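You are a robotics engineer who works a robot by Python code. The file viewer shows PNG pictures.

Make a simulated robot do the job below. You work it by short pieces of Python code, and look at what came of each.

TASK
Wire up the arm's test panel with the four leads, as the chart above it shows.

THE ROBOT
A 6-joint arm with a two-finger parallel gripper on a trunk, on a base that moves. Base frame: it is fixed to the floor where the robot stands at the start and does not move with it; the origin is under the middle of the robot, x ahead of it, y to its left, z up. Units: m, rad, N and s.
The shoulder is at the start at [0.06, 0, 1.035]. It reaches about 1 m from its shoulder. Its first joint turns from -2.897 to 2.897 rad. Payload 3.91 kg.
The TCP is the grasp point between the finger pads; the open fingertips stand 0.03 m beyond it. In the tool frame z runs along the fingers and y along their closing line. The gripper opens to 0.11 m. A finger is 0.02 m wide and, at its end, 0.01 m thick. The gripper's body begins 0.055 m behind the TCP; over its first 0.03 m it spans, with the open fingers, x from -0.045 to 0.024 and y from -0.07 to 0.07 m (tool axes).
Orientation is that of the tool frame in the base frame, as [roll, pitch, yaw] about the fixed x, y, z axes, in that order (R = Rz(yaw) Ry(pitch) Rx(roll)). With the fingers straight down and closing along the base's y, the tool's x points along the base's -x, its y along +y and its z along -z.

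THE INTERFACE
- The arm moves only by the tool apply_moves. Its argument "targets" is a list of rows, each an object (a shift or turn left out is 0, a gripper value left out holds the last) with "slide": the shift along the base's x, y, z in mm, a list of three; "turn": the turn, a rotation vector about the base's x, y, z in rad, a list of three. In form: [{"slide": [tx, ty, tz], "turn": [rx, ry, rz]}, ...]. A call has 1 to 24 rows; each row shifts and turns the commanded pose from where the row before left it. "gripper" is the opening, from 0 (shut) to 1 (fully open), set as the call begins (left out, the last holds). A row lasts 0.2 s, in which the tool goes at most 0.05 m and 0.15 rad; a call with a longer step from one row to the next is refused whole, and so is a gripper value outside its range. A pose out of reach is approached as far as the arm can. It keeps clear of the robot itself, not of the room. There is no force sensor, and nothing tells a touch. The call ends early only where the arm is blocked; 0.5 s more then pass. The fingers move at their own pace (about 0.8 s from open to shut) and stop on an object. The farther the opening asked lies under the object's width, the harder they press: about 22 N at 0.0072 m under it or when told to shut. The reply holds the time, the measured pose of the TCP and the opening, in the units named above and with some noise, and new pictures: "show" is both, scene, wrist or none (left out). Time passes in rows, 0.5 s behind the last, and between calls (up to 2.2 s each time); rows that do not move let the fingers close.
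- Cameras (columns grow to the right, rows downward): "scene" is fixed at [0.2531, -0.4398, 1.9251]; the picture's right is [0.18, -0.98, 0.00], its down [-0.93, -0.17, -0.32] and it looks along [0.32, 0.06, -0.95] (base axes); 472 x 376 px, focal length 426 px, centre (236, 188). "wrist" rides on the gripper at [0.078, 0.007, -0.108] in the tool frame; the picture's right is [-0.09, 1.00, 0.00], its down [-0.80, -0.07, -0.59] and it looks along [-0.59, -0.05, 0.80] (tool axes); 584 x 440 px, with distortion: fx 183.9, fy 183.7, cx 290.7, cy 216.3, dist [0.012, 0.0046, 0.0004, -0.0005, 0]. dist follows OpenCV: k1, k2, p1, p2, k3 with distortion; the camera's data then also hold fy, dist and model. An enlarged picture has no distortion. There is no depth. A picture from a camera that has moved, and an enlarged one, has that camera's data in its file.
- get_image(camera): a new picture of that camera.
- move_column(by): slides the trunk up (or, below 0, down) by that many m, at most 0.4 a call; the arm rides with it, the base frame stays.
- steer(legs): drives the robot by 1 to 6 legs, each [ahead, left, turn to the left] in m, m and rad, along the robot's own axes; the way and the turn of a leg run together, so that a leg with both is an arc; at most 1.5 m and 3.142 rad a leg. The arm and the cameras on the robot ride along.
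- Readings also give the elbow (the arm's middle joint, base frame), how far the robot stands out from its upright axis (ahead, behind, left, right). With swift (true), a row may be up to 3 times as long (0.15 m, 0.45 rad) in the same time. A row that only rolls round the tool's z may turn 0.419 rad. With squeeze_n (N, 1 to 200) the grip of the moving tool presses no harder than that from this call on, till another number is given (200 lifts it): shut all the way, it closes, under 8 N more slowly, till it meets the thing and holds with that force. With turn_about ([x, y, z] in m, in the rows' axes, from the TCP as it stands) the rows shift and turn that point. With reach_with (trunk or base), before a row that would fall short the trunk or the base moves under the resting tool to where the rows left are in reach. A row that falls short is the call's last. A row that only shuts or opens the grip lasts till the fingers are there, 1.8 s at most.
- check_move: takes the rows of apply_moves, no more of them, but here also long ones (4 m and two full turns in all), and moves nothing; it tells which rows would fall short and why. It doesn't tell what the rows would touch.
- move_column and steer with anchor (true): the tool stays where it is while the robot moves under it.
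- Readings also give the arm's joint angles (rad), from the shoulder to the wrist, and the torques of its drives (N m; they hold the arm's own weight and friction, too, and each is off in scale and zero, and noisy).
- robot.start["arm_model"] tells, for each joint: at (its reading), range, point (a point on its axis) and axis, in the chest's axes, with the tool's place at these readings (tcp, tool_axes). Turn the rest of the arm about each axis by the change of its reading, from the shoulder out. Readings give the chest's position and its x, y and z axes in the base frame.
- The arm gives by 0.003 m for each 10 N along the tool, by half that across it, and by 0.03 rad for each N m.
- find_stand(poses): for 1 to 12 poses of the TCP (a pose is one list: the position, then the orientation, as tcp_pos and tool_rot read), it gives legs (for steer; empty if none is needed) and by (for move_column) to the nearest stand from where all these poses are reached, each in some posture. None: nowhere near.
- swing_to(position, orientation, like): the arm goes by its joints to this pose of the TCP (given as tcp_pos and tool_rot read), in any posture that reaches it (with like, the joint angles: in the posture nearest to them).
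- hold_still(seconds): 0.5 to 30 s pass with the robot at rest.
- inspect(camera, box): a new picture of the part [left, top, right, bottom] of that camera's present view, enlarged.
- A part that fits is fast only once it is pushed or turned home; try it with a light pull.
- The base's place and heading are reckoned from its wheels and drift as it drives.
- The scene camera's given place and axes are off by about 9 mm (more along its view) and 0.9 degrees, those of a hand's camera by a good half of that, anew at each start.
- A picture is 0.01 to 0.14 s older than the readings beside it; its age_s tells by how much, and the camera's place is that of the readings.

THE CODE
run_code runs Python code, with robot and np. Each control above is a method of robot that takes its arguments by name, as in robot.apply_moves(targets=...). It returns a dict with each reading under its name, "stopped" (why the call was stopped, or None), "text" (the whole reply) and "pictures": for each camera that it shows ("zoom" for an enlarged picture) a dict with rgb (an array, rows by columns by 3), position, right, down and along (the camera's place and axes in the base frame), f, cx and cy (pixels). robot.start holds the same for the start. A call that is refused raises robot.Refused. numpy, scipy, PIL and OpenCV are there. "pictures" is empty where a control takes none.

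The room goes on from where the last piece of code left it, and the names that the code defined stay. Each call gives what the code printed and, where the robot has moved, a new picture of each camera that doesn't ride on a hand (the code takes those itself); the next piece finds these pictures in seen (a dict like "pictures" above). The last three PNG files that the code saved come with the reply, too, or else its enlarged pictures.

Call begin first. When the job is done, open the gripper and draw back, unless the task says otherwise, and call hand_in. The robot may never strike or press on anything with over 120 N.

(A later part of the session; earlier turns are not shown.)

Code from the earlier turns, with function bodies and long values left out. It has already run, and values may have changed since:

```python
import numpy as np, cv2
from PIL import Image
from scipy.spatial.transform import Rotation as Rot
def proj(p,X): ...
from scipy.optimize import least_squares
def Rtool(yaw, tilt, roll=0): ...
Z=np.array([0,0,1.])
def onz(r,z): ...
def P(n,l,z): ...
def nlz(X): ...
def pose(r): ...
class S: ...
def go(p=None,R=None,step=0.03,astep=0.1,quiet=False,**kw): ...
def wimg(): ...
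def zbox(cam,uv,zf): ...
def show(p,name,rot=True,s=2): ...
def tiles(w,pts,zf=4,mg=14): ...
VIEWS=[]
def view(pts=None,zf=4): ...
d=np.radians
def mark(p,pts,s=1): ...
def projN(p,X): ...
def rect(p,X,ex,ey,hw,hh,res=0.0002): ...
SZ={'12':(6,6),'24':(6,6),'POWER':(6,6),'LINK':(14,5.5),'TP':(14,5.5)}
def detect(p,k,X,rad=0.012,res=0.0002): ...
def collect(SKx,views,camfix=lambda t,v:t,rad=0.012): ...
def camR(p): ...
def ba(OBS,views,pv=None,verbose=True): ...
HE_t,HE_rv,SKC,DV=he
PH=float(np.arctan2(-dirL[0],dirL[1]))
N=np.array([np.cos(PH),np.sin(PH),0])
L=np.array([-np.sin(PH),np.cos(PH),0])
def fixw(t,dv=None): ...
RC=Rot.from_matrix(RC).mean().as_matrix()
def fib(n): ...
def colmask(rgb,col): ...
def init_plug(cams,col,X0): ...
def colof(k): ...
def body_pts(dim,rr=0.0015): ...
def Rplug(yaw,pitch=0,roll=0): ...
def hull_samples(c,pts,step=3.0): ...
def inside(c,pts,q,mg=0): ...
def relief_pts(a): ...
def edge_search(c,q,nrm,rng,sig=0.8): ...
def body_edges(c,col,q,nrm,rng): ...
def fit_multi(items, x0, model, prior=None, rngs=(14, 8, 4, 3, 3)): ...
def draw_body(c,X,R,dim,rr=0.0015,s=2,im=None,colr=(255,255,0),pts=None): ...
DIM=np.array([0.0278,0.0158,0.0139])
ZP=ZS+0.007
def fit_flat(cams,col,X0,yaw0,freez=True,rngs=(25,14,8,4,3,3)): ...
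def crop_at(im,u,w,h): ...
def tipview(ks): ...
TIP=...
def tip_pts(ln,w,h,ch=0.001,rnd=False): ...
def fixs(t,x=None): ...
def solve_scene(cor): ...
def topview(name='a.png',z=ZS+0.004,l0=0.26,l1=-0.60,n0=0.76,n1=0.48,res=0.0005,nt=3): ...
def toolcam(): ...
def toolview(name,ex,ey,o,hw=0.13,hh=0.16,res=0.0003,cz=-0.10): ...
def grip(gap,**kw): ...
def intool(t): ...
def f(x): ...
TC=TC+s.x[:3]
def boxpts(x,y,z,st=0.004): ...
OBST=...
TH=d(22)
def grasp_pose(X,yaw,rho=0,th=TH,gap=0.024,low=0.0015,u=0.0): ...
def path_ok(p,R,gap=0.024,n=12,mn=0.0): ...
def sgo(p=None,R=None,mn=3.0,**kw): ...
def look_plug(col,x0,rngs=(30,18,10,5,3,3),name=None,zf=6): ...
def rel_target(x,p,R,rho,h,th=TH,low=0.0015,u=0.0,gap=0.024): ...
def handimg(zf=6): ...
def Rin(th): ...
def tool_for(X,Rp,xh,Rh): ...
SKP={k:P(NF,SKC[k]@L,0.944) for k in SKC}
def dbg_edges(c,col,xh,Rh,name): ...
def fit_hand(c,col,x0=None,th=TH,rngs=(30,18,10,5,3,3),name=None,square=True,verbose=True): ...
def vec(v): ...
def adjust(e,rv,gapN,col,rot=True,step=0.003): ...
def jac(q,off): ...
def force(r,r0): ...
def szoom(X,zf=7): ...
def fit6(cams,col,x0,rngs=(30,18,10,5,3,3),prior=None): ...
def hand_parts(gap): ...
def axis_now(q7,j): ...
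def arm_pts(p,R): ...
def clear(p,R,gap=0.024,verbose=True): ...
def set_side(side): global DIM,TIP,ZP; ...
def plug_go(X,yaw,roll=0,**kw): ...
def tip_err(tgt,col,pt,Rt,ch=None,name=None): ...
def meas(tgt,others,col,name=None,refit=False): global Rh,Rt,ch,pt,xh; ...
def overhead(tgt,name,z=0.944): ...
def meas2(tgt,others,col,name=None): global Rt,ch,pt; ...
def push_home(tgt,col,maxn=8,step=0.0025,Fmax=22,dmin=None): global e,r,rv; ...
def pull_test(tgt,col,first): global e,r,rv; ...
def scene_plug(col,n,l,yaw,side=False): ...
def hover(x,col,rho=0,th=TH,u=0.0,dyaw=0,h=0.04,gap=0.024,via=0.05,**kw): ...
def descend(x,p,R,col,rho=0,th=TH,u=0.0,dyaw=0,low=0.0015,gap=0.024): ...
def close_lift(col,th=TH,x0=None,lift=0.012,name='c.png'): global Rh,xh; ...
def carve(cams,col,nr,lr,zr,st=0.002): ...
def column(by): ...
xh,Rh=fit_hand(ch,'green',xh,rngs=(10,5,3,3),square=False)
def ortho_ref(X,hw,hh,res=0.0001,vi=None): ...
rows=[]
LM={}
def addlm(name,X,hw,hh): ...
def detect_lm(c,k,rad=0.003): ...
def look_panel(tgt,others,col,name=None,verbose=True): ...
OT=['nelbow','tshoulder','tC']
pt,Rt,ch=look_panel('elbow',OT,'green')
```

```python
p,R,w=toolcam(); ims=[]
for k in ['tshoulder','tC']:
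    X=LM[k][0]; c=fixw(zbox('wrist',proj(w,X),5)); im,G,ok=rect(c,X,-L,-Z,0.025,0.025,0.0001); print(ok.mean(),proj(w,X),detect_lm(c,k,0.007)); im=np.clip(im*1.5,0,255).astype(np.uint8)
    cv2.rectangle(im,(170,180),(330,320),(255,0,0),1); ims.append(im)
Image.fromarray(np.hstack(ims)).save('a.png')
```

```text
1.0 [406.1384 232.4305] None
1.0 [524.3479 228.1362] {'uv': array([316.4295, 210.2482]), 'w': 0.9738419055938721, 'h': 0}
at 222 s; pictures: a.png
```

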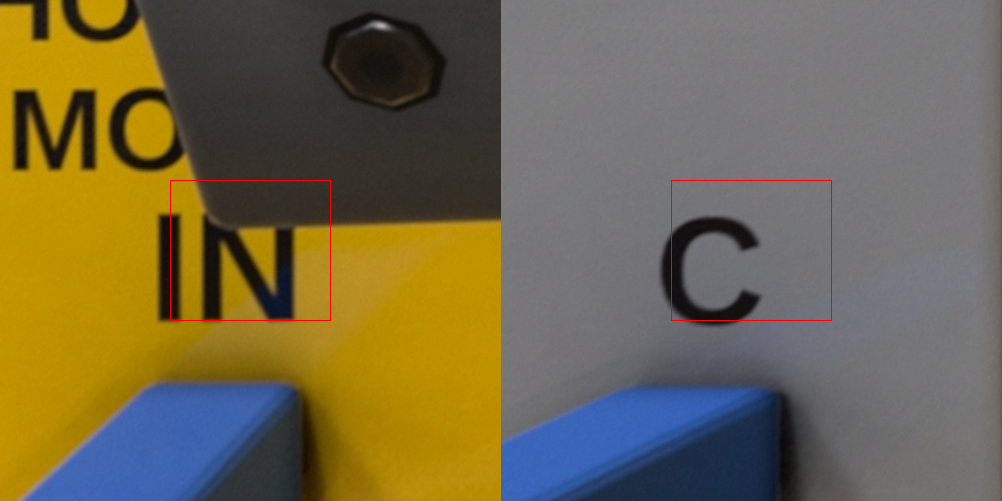

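```python
_dl=detect_lm
def detect_lm(c,k,rad=0.006): return _dl(c,k,rad) or _dl(c,k,0.003)
print(addlm('mshoulder',SKP['shoulder']+0.0317*Z+0.0165*L,0.0058,0.0055))
OT=['nelbow','tshoulder','mshoulder','tC']
pt,Rt,ch=look_panel('elbow',OT,'green'); e,rv=tip_err('elbow','green',pt,Rt)
adjust(e,rv,-0.010,'green'); e,rv=meas('elbow',OT,'green')
r0=adjust(e,rv,-0.004,'green',False); e,rv=meas('elbow',OT,'green','a.png')
```

```text
3
seen [('nelbow', 0.99), ('mshoulder', 0.98), ('tC', 0.97)] res [-0.1 -0.2  0.2 -0.  -0.2  0.3] corr [ 1.5 -0.7  0.4] [ 2.4 -0.4 -3.8]
tip-socket (N,L,z) mm [-23.4   -1.75  -0.3 ] roll,pitch,yaw mrad [-13.5   1.  -11.6]
moved [13.36  0.93  0.28] tq [-0.29, -32.1, 0.15, -4.78, -0.55, -0.37, 0.0] gap 0.0153
seen [('nelbow', 0.97), ('tshoulder', 0.98), ('mshoulder', 0.98), ('tC', 0.97)] res [ 0.1 -0.3 -0.   0.3 -0.   0.1  0.  -0. ] corr [1.8 0.4 1.5] [ 2.3 -0.6 -0.8]
in hand mm [-0.64 -0.02 29.53] roll,pitch,yaw deg [ 1.32 -0.25  0.08] res 0.17 101 tip [-25.72   0.01  39.53]
tip-socket (N,L,z) mm [-10.46  -0.13  -0.11] roll,pitch,yaw mrad [-3.8  4.2 -4. ]
moved [6.46 0.13 0.11] tq [-0.42, -32.34, 0.13, -4.87, -0.67, -0.38, 0.09] gap 0.0153
seen [('nelbow', 0.96), ('tshoulder', 0.98), ('mshoulder', 0.98), ('tC', 0.98)] res [ 0.1 -0.4 -0.   0.5 -0.1  0.3  0.1 -0.3] corr [ 0.5 -0.5 -0.5] [ 1.1  0.2 -0.2]
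in hand mm [-0.67  0.01 29.57] roll,pitch,yaw deg [ 1.4  -0.41  0.26] res 0.22 93 tip [-25.77   0.13  39.51]
tip-socket (N,L,z) mm [-3.87  0.96  0.51] roll,pitch,yaw mrad [-3.6  4.  -4.2]
at 224 s; pictures: scene, a.png
```

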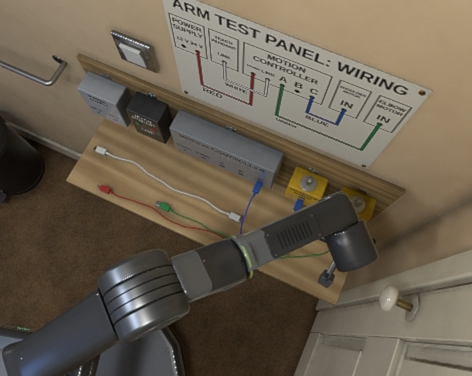

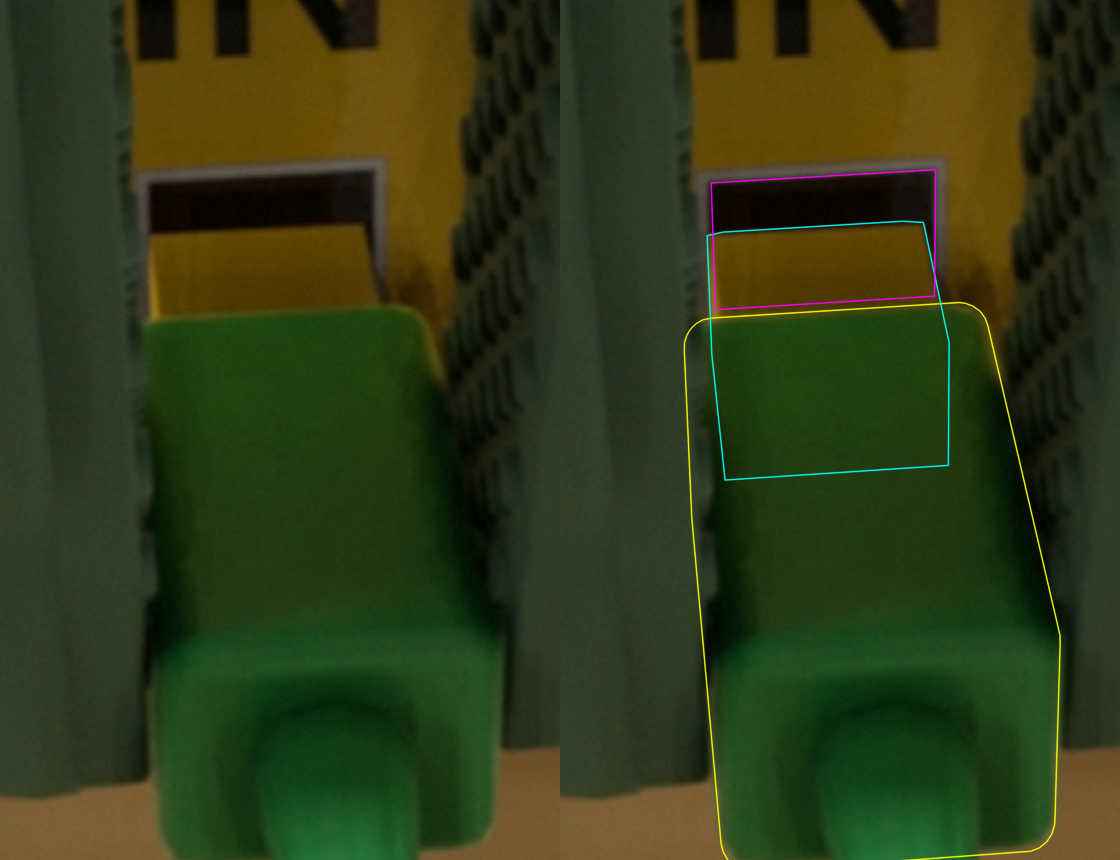

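```python
r0=adjust(e,rv,-0.0015,'green',False,step=0.0015); e,rv=meas2('elbow',OT,'green')
if np.abs(e[1:]).max()<0.0007:
    r=adjust(e*[1,0.6,0.6],rv,0.002,'green',False,step=0.001); force(r,r0); e,rv=meas2('elbow',OT,'green')
    r=go(S.p+0.004*N,step=0.001,quiet=True); F=force(r,r0); e,rv=meas('elbow',OT,'green','a.png')
```

```text
moved [ 2.37 -0.96 -0.51] tq [-0.77, -31.43, 0.14, -5.1, -0.68, -0.22, 0.1] gap 0.0153
tip-socket (N,L,z) mm [-1.34 -0.27 -0.09] roll,pitch,yaw mrad [-4.1  3.4 -4.1]
moved [3.34 0.16 0.05] tq [-0.83, -31.82, 0.12, -5.22, -0.68, -0.16, 0.1] gap 0.0153
push force est (N,L,z) [-0.3  0.3  0.6]
tip-socket (N,L,z) mm [ 1.38 -0.32 -0.48] roll,pitch,yaw mrad [-3.9  2.4 -3.7]
push force est (N,L,z) [ 4.2 -2.2 -0.9]
seen [('nelbow', 0.97), ('tshoulder', 0.98), ('mshoulder', 0.98), ('tC', 0.98)] res [ 0.1 -0.2  0.2  0.2 -0.4  0.1  0.1 -0.1] corr [ 0.1  0.2 -1. ] [1.4 0.5 0.6]
in hand mm [-0.74  0.05 29.71] roll,pitch,yaw deg [ 1.38 -0.47  0.6 ] res 0.17 90 tip [-25.85   0.33  39.62]
tip-socket (N,L,z) mm [ 4.15 -0.23 -0.52] roll,pitch,yaw mrad [-1.6  5.9 -1.9]
at 227 s; pictures: scene, a.png
```

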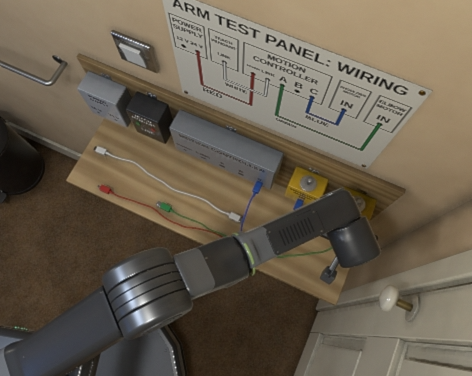

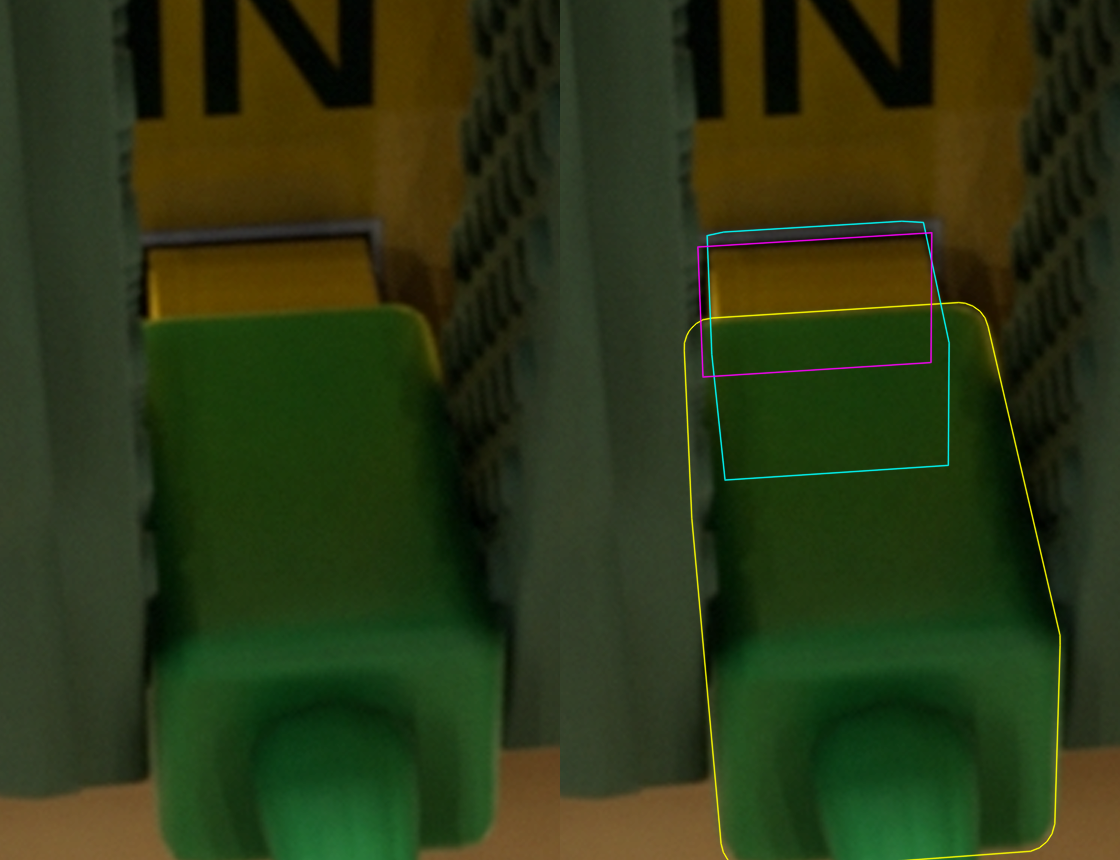

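```python
go(S.p+0.0015*N+0.0008*Z+0.0005*L,step=0.001,quiet=True)
push_home('elbow','green',Fmax=20)
pull_test('elbow','green',0.006)
```

```text
push force est (N,L,z) [ 5.5 -0.8  1. ]
tip-socket (N,L,z) mm [ 7.57 -0.19 -0.54] roll,pitch,yaw mrad [-1.5  9.6 -3.7]
push force est (N,L,z) [ 9.9 -3.   0.4]
tip-socket (N,L,z) mm [ 8.8  -0.26 -0.49] roll,pitch,yaw mrad [-0.4 13.1 -3.3]
push force est (N,L,z) [13.1 -3.   0.2]
tip-socket (N,L,z) mm [ 9.54 -0.29 -0.51] roll,pitch,yaw mrad [ 0.2 16.3 -3.5]
push force est (N,L,z) [11.3 -2.3 -0.3]
tip-socket (N,L,z) mm [12.98 -0.27 -0.57] roll,pitch,yaw mrad [-0.  13.9 -3.6]
push force est (N,L,z) [14.5 -2.1 -0.7]
tip-socket (N,L,z) mm [13.79 -0.29 -0.55] roll,pitch,yaw mrad [-0.7 16.7 -4.6]
push force est (N,L,z) [21.7 -4.  -1.3]
tip-socket (N,L,z) mm [14.   -0.3  -0.63] roll,pitch,yaw mrad [ 1.1 21.4 -3.2]
load limit
push force est (N,L,z) [6.6 0.  1.4]
tip-socket (N,L,z) mm [13.96 -0.33 -0.4 ] roll,pitch,yaw mrad [-3.1  9.1 -6.7]
push force est (N,L,z) [ 3.9 -0.3  2. ]
tip-socket (N,L,z) mm [14.02 -0.34 -0.44] roll,pitch,yaw mrad [-3.7  7.8 -6.5]
push force est (N,L,z) [-0.4  2.3  3.5]
tip-socket (N,L,z) mm [13.99 -0.33 -0.44] roll,pitch,yaw mrad [-5.1  5.  -7. ]
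push force est (N,L,z) [-1.9  2.5  3.3]
tip-socket (N,L,z) mm [14.02 -0.31 -0.4 ] roll,pitch,yaw mrad [-5.8  4.1 -7.3]
push force est (N,L,z) [-8.9  4.6  4.8]
tip-socket (N,L,z) mm [14.07 -0.24 -0.46] roll,pitch,yaw mrad [-6.8 -0.8 -6. ]
push force est (N,L,z) [-2.9  3.1  3.4]
tip-socket (N,L,z) mm [13.98 -0.22 -0.42] roll,pitch,yaw mrad [-5.6  1.4 -5.8]
at 236 s; pictures: scene, a.png
```

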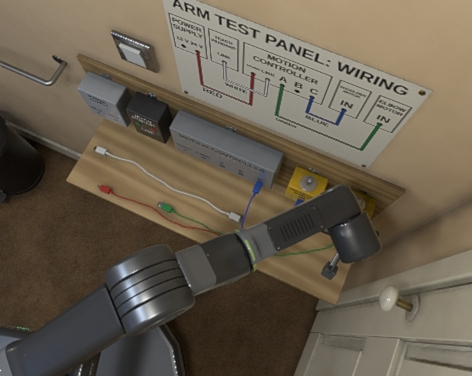

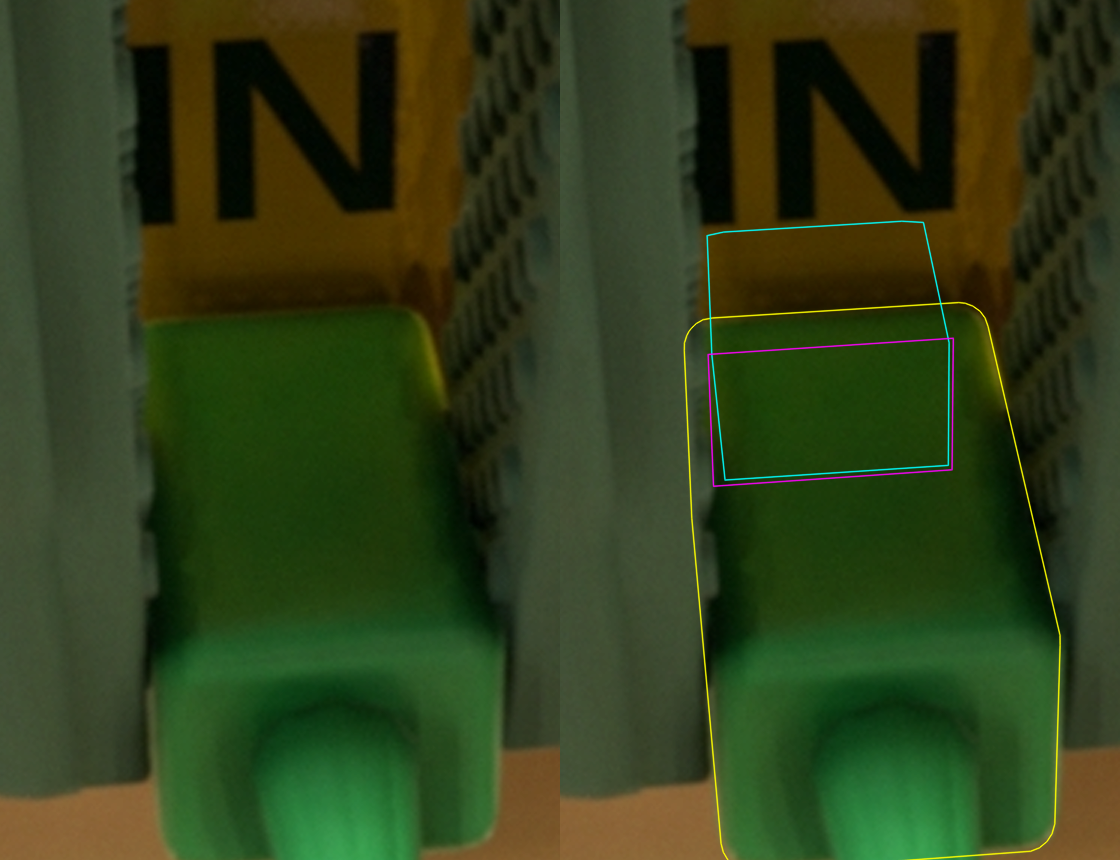

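```python
def release(gap=0.025):
    grip(gap); go(S.p-0.025*S.R[:,2],step=0.008,quiet=True); go(S.p-0.04*N+0.05*Z,step=0.02)
go(S.p+0.001*N,quiet=True); release()
OBST['plug_el']=([0.64,-0.498,0.936],[0.69,-0.48,0.952])
sgo(P(0.52,-0.2,1.06),Rtool(PH,TH)); show(wimg(),'b.png')
sgo(P(0.45,0.15,1.08),Rtool(PH,TH)); T=topview()
show(szoom(P(0.58,-0.04,ZP)),'c.png',rot=False)
```

```text
gap 0.025 None
at [ 0.6121 -0.485   1.0478] err mm [-0.6498  1.4143  2.4692] rot mrad [ 6.1683 -4.1564  3.6915] gap 0.025 q [0.991, 1.012, 0.0, 0.695, 0.255, 1.143, -0.794]
at [ 0.5198 -0.1995  1.0615] err mm [-0.2308  0.502   1.5   ] rot mrad [-0.543  -4.0284  2.779 ] gap 0.025 q [0.646, 0.482, 0.0, 1.618, 0.215, 0.686, -0.511]
at [0.45   0.1501 1.0812] err mm [0.0029 0.0652 1.2   ] rot mrad [ 0.5477 -3.0278 -0.7751] gap 0.025 q [-0.298, 0.269, 0.0, 1.953, -0.36, 0.62, 0.838]
at 246 s; pictures: scene, b.png, a.png, c.png
```

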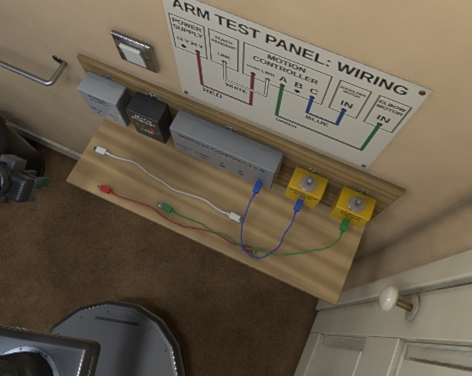

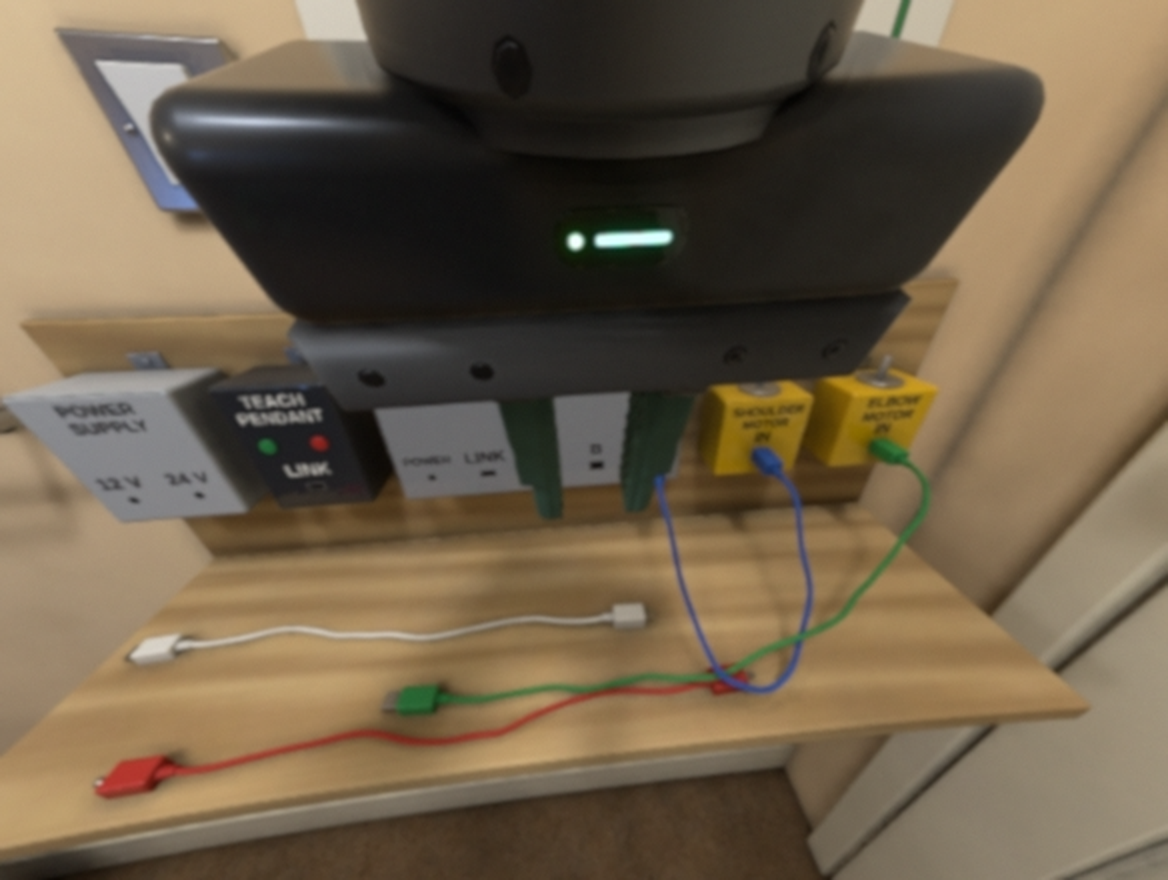

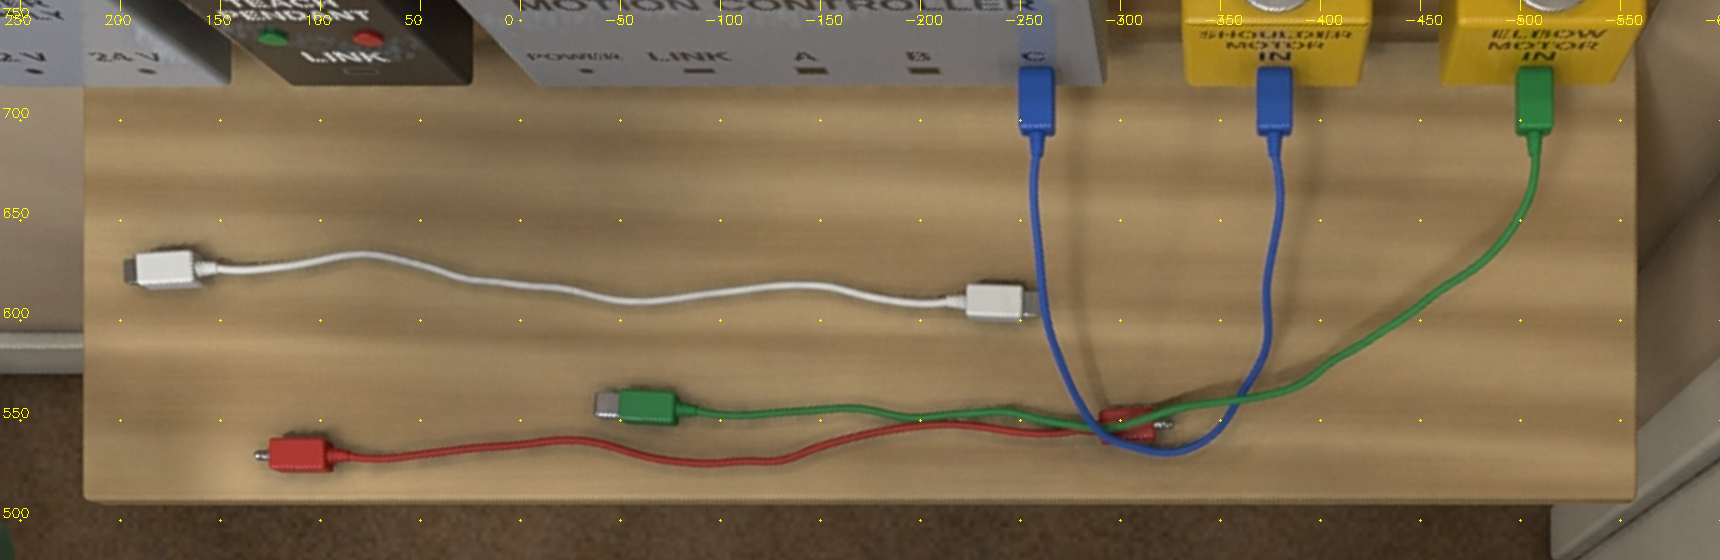

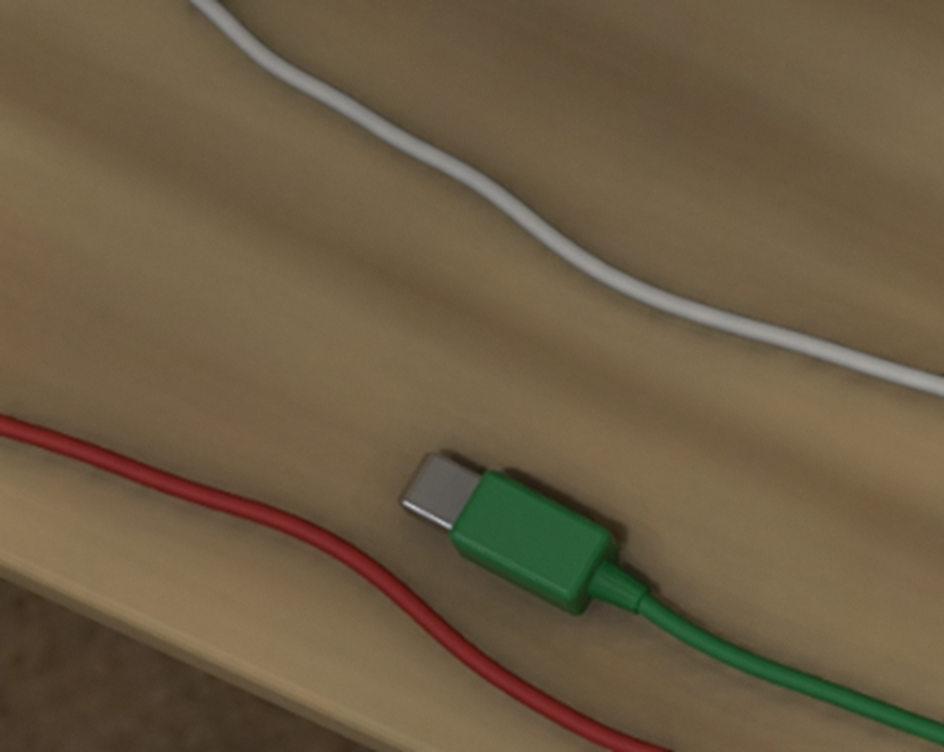

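```python
x=scene_plug('white',0.609,-0.237,-91)
grip(0.024)
x,p,R=hover(x,'white')
x,p,R=descend(x,p,R,'white')
```

```text
white [ 610.1197 -236.9809  826.    ] yaw -92.6 res 0.16 47
gap 0.024 None
[(1.5, 'fing', 'shelf'), (12.6, 'hous', 'boxes'), (16.9, 'arm', 'boxes'), (17.3, 'rail', 'boxes')] [ 0.47  1.09  1.36 -0.59  0.73  1.87]
at [ 0.5593 -0.2236  1.0033] err mm [-1.3431  2.1627  1.2384] rot mrad [-1.182  -3.2787 -1.6328] gap 0.0241 q [0.482, 0.749, 0.0, 1.494, -0.497, 0.895, 1.73]
at [ 0.6098 -0.225   0.8929] err mm [-0.8229  0.7535  0.8384] rot mrad [-1.1387 -2.3528 -2.0079] gap 0.0241 q [0.469, 1.009, 0.0, 1.372, -0.559, 0.78, 1.834]
plug [ 607.492  -234.3615  828.6773] yaw -92.45 res 0.25 163 in tool [15.372   0.2522 62.396 ]
to go mm [  0.3655   2.0092 -23.5357] mrad [1.5066 1.2721 6.3226]
tq [-0.06, -26.94, 0.09, -2.02, -0.74, 0.13, 0.1]
plug [ 608.2345 -234.94    827.4539] yaw -92.28 res 0.24 155 in tool [ 5.2913 -0.3248 42.2508]
to go mm [ -0.2854   0.2321 -12.0692] mrad [ 2.3273 -0.2311 -3.198 ]
tq [-0.05, -26.82, 0.2, -1.94, -0.7, 0.14, 0.08]
plug [ 608.08   -234.309   826.7312] yaw -92.27 res 0.15 154 in tool [-0.371  -0.1853 31.5098]
to go mm [-0.1946 -0.9925 -2.9771] mrad [ 3.0828 -0.2956 -3.1217]
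tq [-0.4, -26.63, 0.11, -2.05, -0.72, 0.16, 0.1]
plug [ 607.645  -234.937   827.3131] yaw -92.26 res 0.26 159 in tool [-0.0759 -0.0874 28.7239]
to go mm [-0.044   0.3246 -0.5075] mrad [ 3.1894 -0.3378 -3.2071]
at 257 s; pictures: scene, a.png, b.png
```

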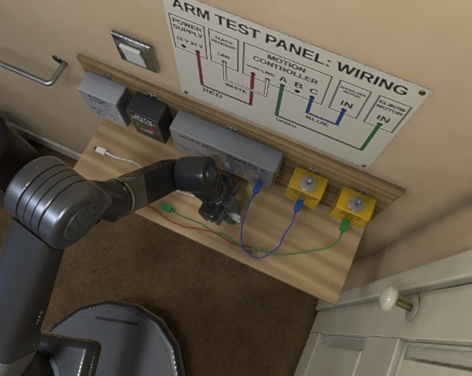

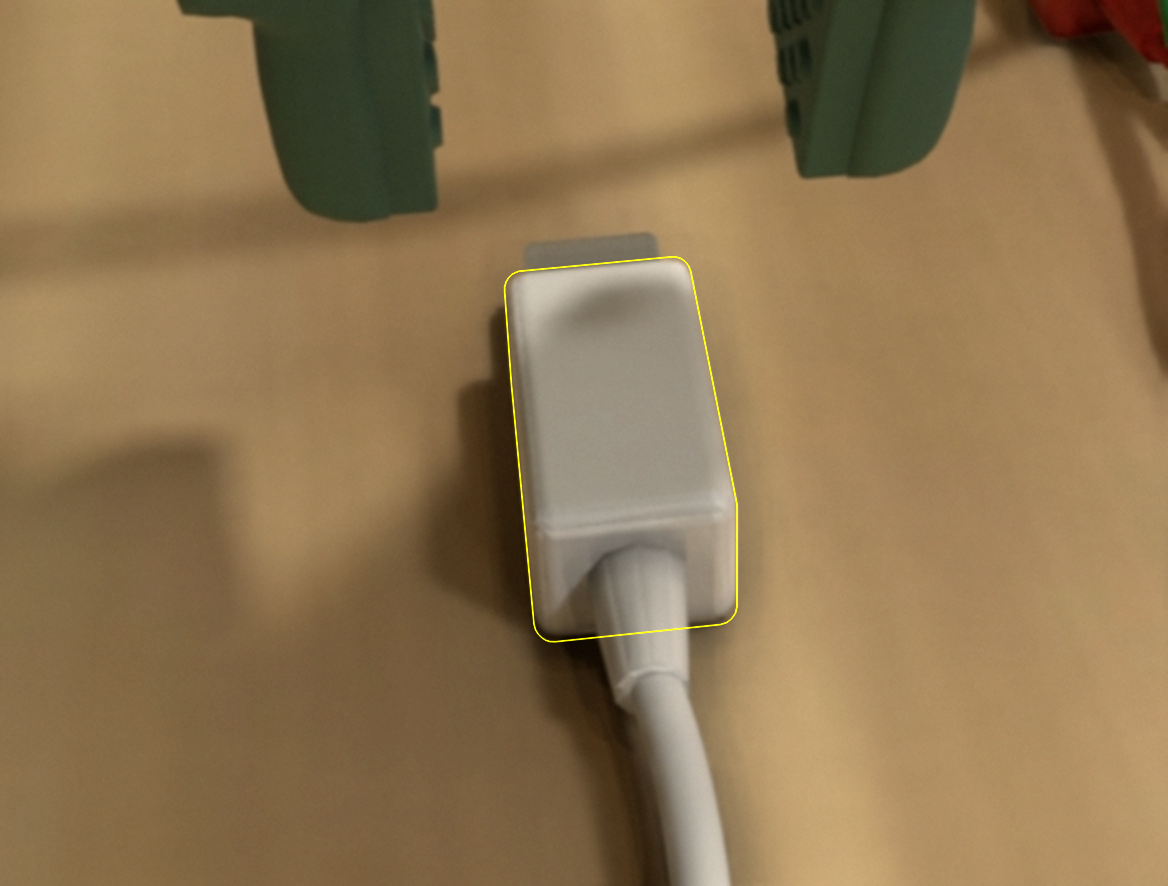

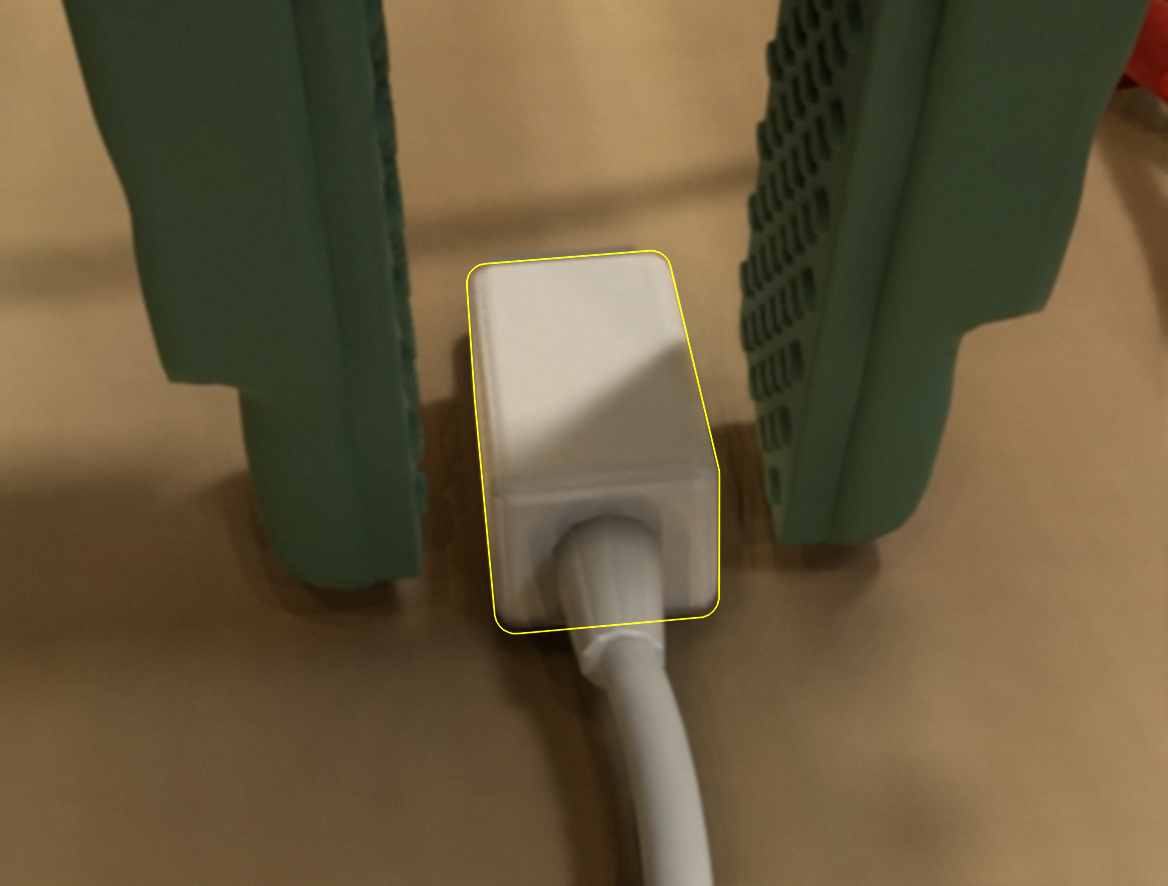

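```python
close_lift('white',x0=np.array([-0.0003,0,0.0287,0,0,0]),name='c.png')
plug_go(P(0.607,-0.222,0.885),PH-d(88),step=0.008)
plug_go(P(0.61,-0.192,0.944),PH-d(65),step=0.008,astep=0.08)
plug_go(P(0.63,-0.155,0.944),PH-d(20),step=0.006,astep=0.07)
show(szoom(P(0.62,0.14,ZP),4),'b.png',rot=False,s=1.5)
```

```text
gap 0.0148 None
in hand mm [-0.14  0.06 28.58] roll,pitch,yaw deg [ 0.18  0.56 -0.14] res 0.19 118 tip [-21.38   0.    37.4 ]
gap 0.0148
at [ 0.6064 -0.2091  0.9114] err mm [-0.1867  1.7944  0.0617] rot mrad [-3.431   3.6906  1.4576] gap 0.0148 q [0.443, 0.956, 0.0, 1.421, -0.578, 0.771, 1.789]
at [ 0.604  -0.1814  0.9721] err mm [-1.2703  0.5354  1.7617] rot mrad [ 0.5947  0.4282 -1.4272] gap 0.0148 q [0.412, 0.798, 0.0, 1.524, -0.545, 0.677, 1.403]
at [ 0.6168 -0.1516  0.9721] err mm [-2.8229 -0.3777  1.7617] rot mrad [ 2.3966 -4.3486  0.7863] gap 0.0148 q [0.431, 0.754, 0.0, 1.55, -0.168, 0.449, 0.328]
at 265 s; pictures: scene, c.png, b.png
```

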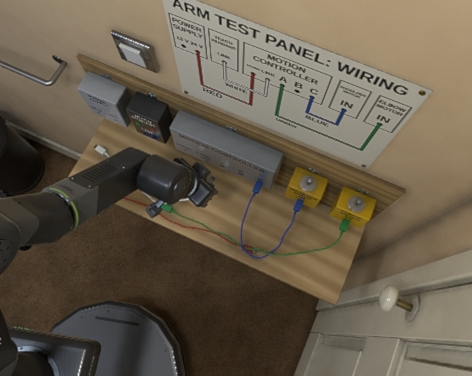

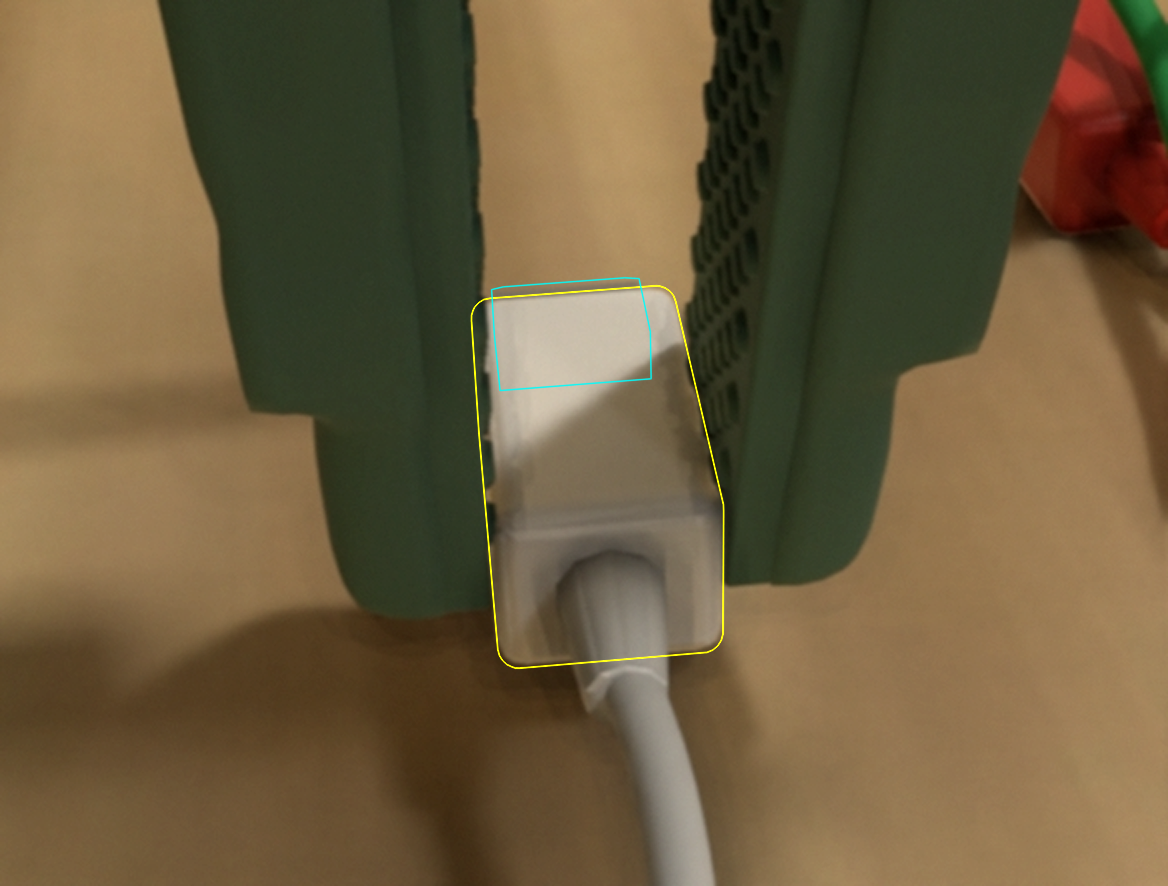

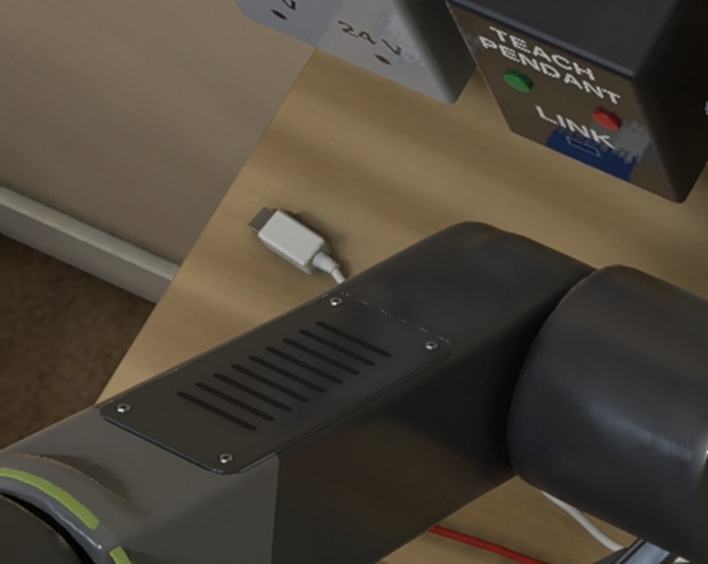

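```python
plug_go(SKP['LINK']-(0.023+0.015)*N,PH,step=0.005,astep=0.06)
OT=['POWER','A','B','TP']
pt,Rt,ch=look_panel('LINK',OT,'white'); fit_hand(ch,'white',xh,rngs=(10,5,3,3))
e,rv=tip_err('LINK','white',pt,Rt,ch,'a.png'); show(wimg(),'b.png')
```

```text
at [ 0.6333 -0.1178  0.9704] err mm [-1.6089  0.947   0.0617] rot mrad [ 4.6605 -3.266   0.1056] gap 0.0148 q [0.415, 0.763, 0.0, 1.475, 0.115, 0.511, -0.229]
seen [('POWER', 6.3), ('B', 12.7), ('TP', 13.0)] res [-0.1 -0.   0.   0.   0.  -0. ] corr [-0.2  0.  -0.4] [-0.3  0.2  0.6]
in hand mm [-0.12  0.   28.53] roll,pitch,yaw deg [-0.25  0.81 -0.79] res 0.29 113 tip [-21.32  -0.31  37.45]
tip-socket (N,L,z) mm [-18.5   -0.86   0.62] roll,pitch,yaw mrad [ 3.9 -3.8 -1.1]
at 267 s; pictures: scene, a.png, b.png
```

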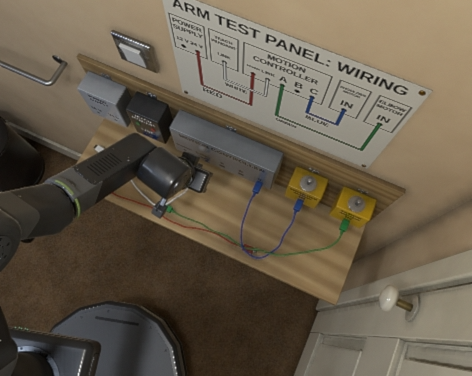

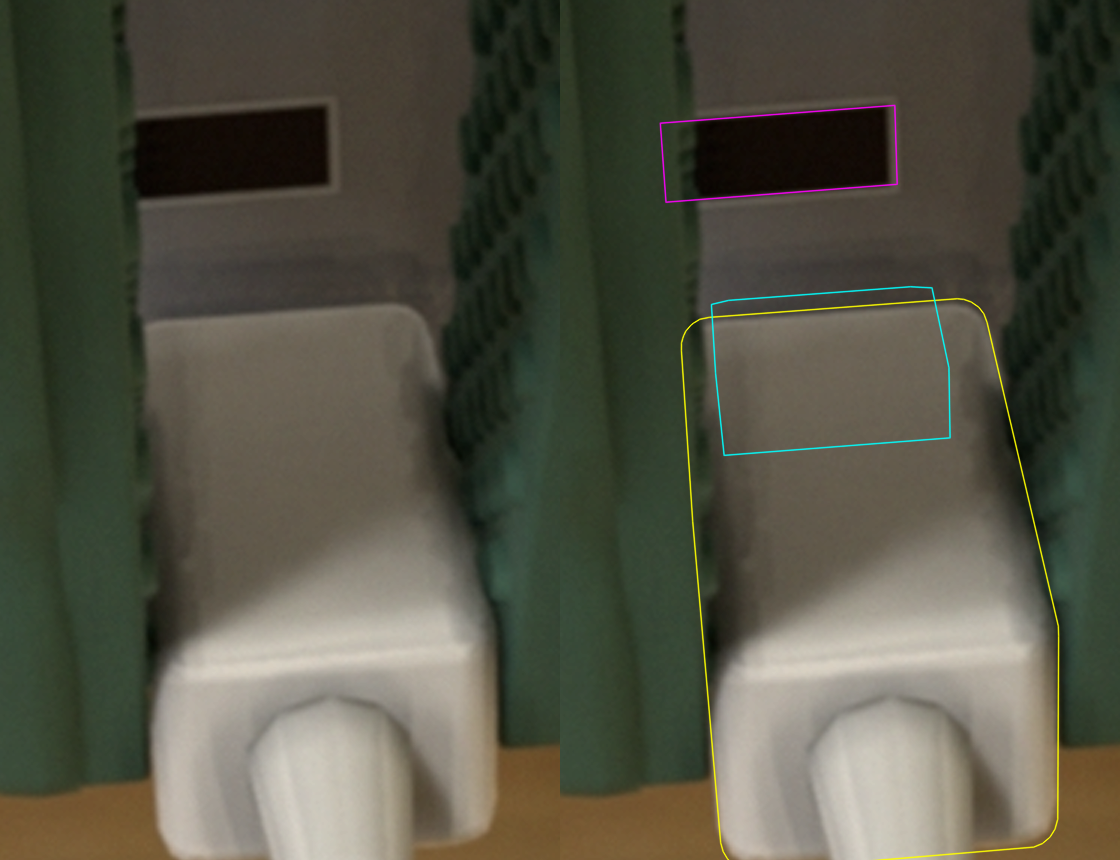

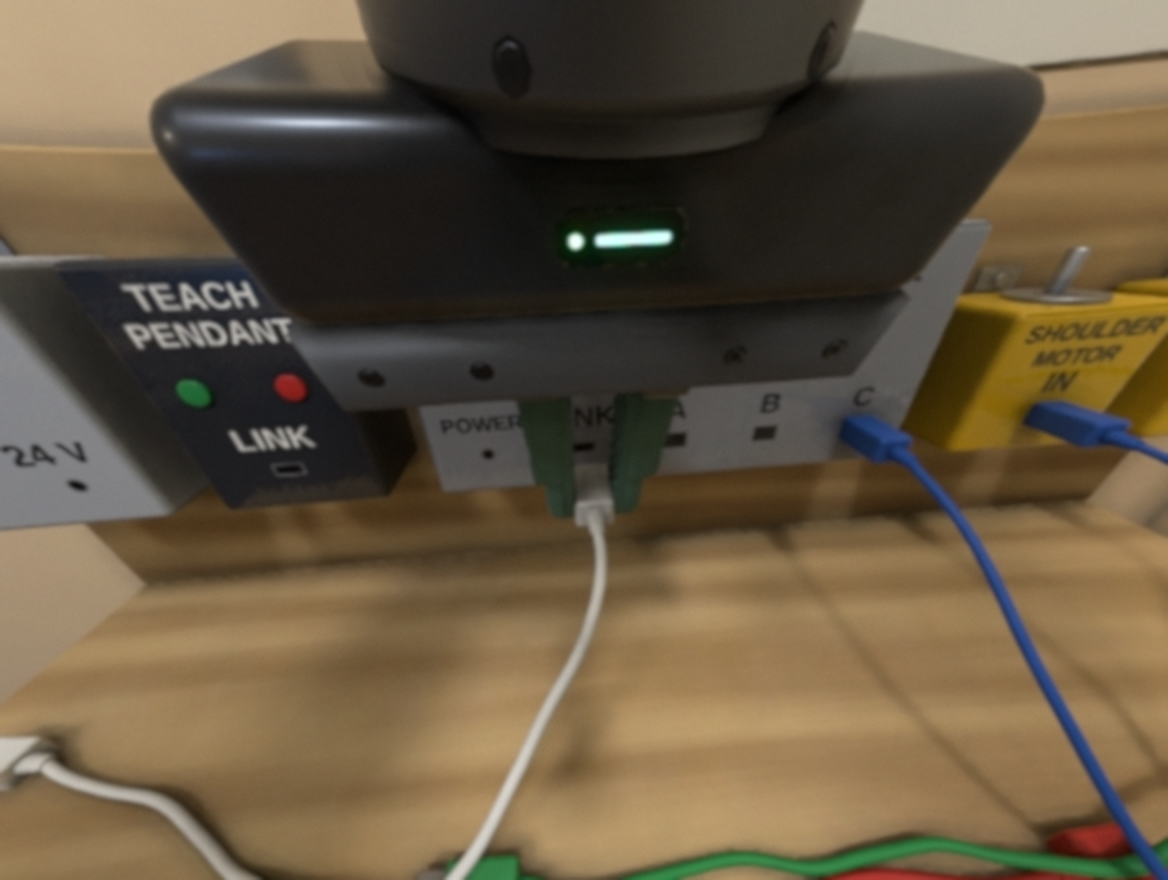

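```python
SZ['LINK']=SZ['TP']=(12.8,5.3)
xh=np.r_[np.array([-0.12,0.0,28.55])/1000,0,d(0.3),d(-0.2)]; Rh=Rin(TH)@Rplug(xh[5],xh[4],xh[3]); e,rv=tip_err('LINK','white',pt,Rt)
def align(tgt,col,gaps=(-0.007,-0.0035,-0.0017),tol=0.00055):
    global e,rv,r0
    for i,g in enumerate(gaps):
        r0=adjust(e,rv,g,col,i==0,step=0.003 if i==0 else 0.0015); e,rv=meas2(tgt,OT,col,'a.png')
    n=0
    while np.abs(e[1:]).max()>tol and n<4:
        r0=adjust(e*[1,0.8,0.8],rv,e[0],col,False); e,rv=meas2(tgt,OT,col,'a.png'); n+=1
    return np.abs(e[1:]).max()<=tol
def enter(tgt,col):
    global e,rv,r
    r=adjust(e*[1,0.6,0.6],rv,0.0015,col,False,step=0.001); F=force(r,r0); e,rv=meas2(tgt,OT,col)
    if F[0]<6:
        r=go(S.p+0.003*N,step=0.001,quiet=True); F=force(r,r0); e,rv=meas(tgt,OT,col,'b.png')
if align('LINK','white'): enter('LINK','white')
```

```text
tip-socket (N,L,z) mm [-18.53  -0.94   0.74] roll,pitch,yaw mrad [ 0.8 -8.3 -2.1]
moved [11.75  0.89 -0.46] tq [-0.86, -23.38, 0.15, -3.27, -0.59, -0.4, 0.06] gap 0.0148
tip-socket (N,L,z) mm [-6.92 -0.25  0.07] roll,pitch,yaw mrad [-2.7  2.1 -2.6]
moved [ 3.42  0.25 -0.07] tq [-1.02, -23.05, 0.17, -3.51, -0.7, -0.29, 0.1] gap 0.0148
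tip-socket (N,L,z) mm [-3.64  0.13  0.41] roll,pitch,yaw mrad [-2.6  0.7 -3.6]
moved [ 1.94 -0.13 -0.41] tq [-1.35, -21.96, 0.08, -3.35, -0.61, -0.4, 0.07] gap 0.0148
tip-socket (N,L,z) mm [-1.45 -0.06  0.76] roll,pitch,yaw mrad [-2.8 -1.4 -3.9]
moved [-0.    0.05 -0.61] tq [-0.31, -22.23, 0.16, -2.5, -0.45, -0.18, 0.02] gap 0.0148
tip-socket (N,L,z) mm [-1.18  0.04  0.73] roll,pitch,yaw mrad [-3.3 -3.  -3.9]
moved [ 0.   -0.04 -0.58] tq [-0.5, -20.19, 0.13, -2.27, -0.41, -0.06, 0.02] gap 0.0148
tip-socket (N,L,z) mm [-1.18  0.02  0.7 ] roll,pitch,yaw mrad [-2.9 -3.7 -3.3]
moved [-0.   -0.02 -0.56] tq [-0.68, -20.93, 0.16, -2.26, -0.48, 0.08, 0.06] gap 0.0148
tip-socket (N,L,z) mm [-1.17  0.02  0.64] roll,pitch,yaw mrad [-3.1 -5.1 -3.3]
moved [-0.   -0.01 -0.51] tq [-0.44, -18.98, 0.08, -1.91, -0.38, 0.08, 0.02] gap 0.0148
tip-socket (N,L,z) mm [-1.16  0.01  0.54] roll,pitch,yaw mrad [-3.2 -7.5 -3.2]
moved [ 2.66 -0.01 -0.32] tq [-1.44, -19.42, 0.13, -2.99, -0.53, -0.31, 0.1] gap 0.0148
push force est (N,L,z) [1.9 0.7 0.6]
tip-socket (N,L,z) mm [0.02 0.04 0.6 ] roll,pitch,yaw mrad [-3.  -4.8 -3.1]
push force est (N,L,z) [ 6.   2.6 -0.1]
seen [('POWER', 6.3), ('A', 12.7), ('B', 12.7), ('TP', 13.0)] res [ 0.4 -0.1 -0.6 -0.2  0.3  0.2 -0.1  0.1] corr [-0.6 -0.2  0.4] [ 0.3  0.  -0.6]
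in hand mm [-0.21  0.05 28.33] roll,pitch,yaw deg [-0.04 -1.27 -0.33] res 0.19 110 tip [-21.72  -0.08  36.48]
tip-socket (N,L,z) mm [1.33 0.22 0.66] roll,pitch,yaw mrad [-3.3 -0.1 -5.2]
at 273 s; pictures: scene, a.png, b.png
```

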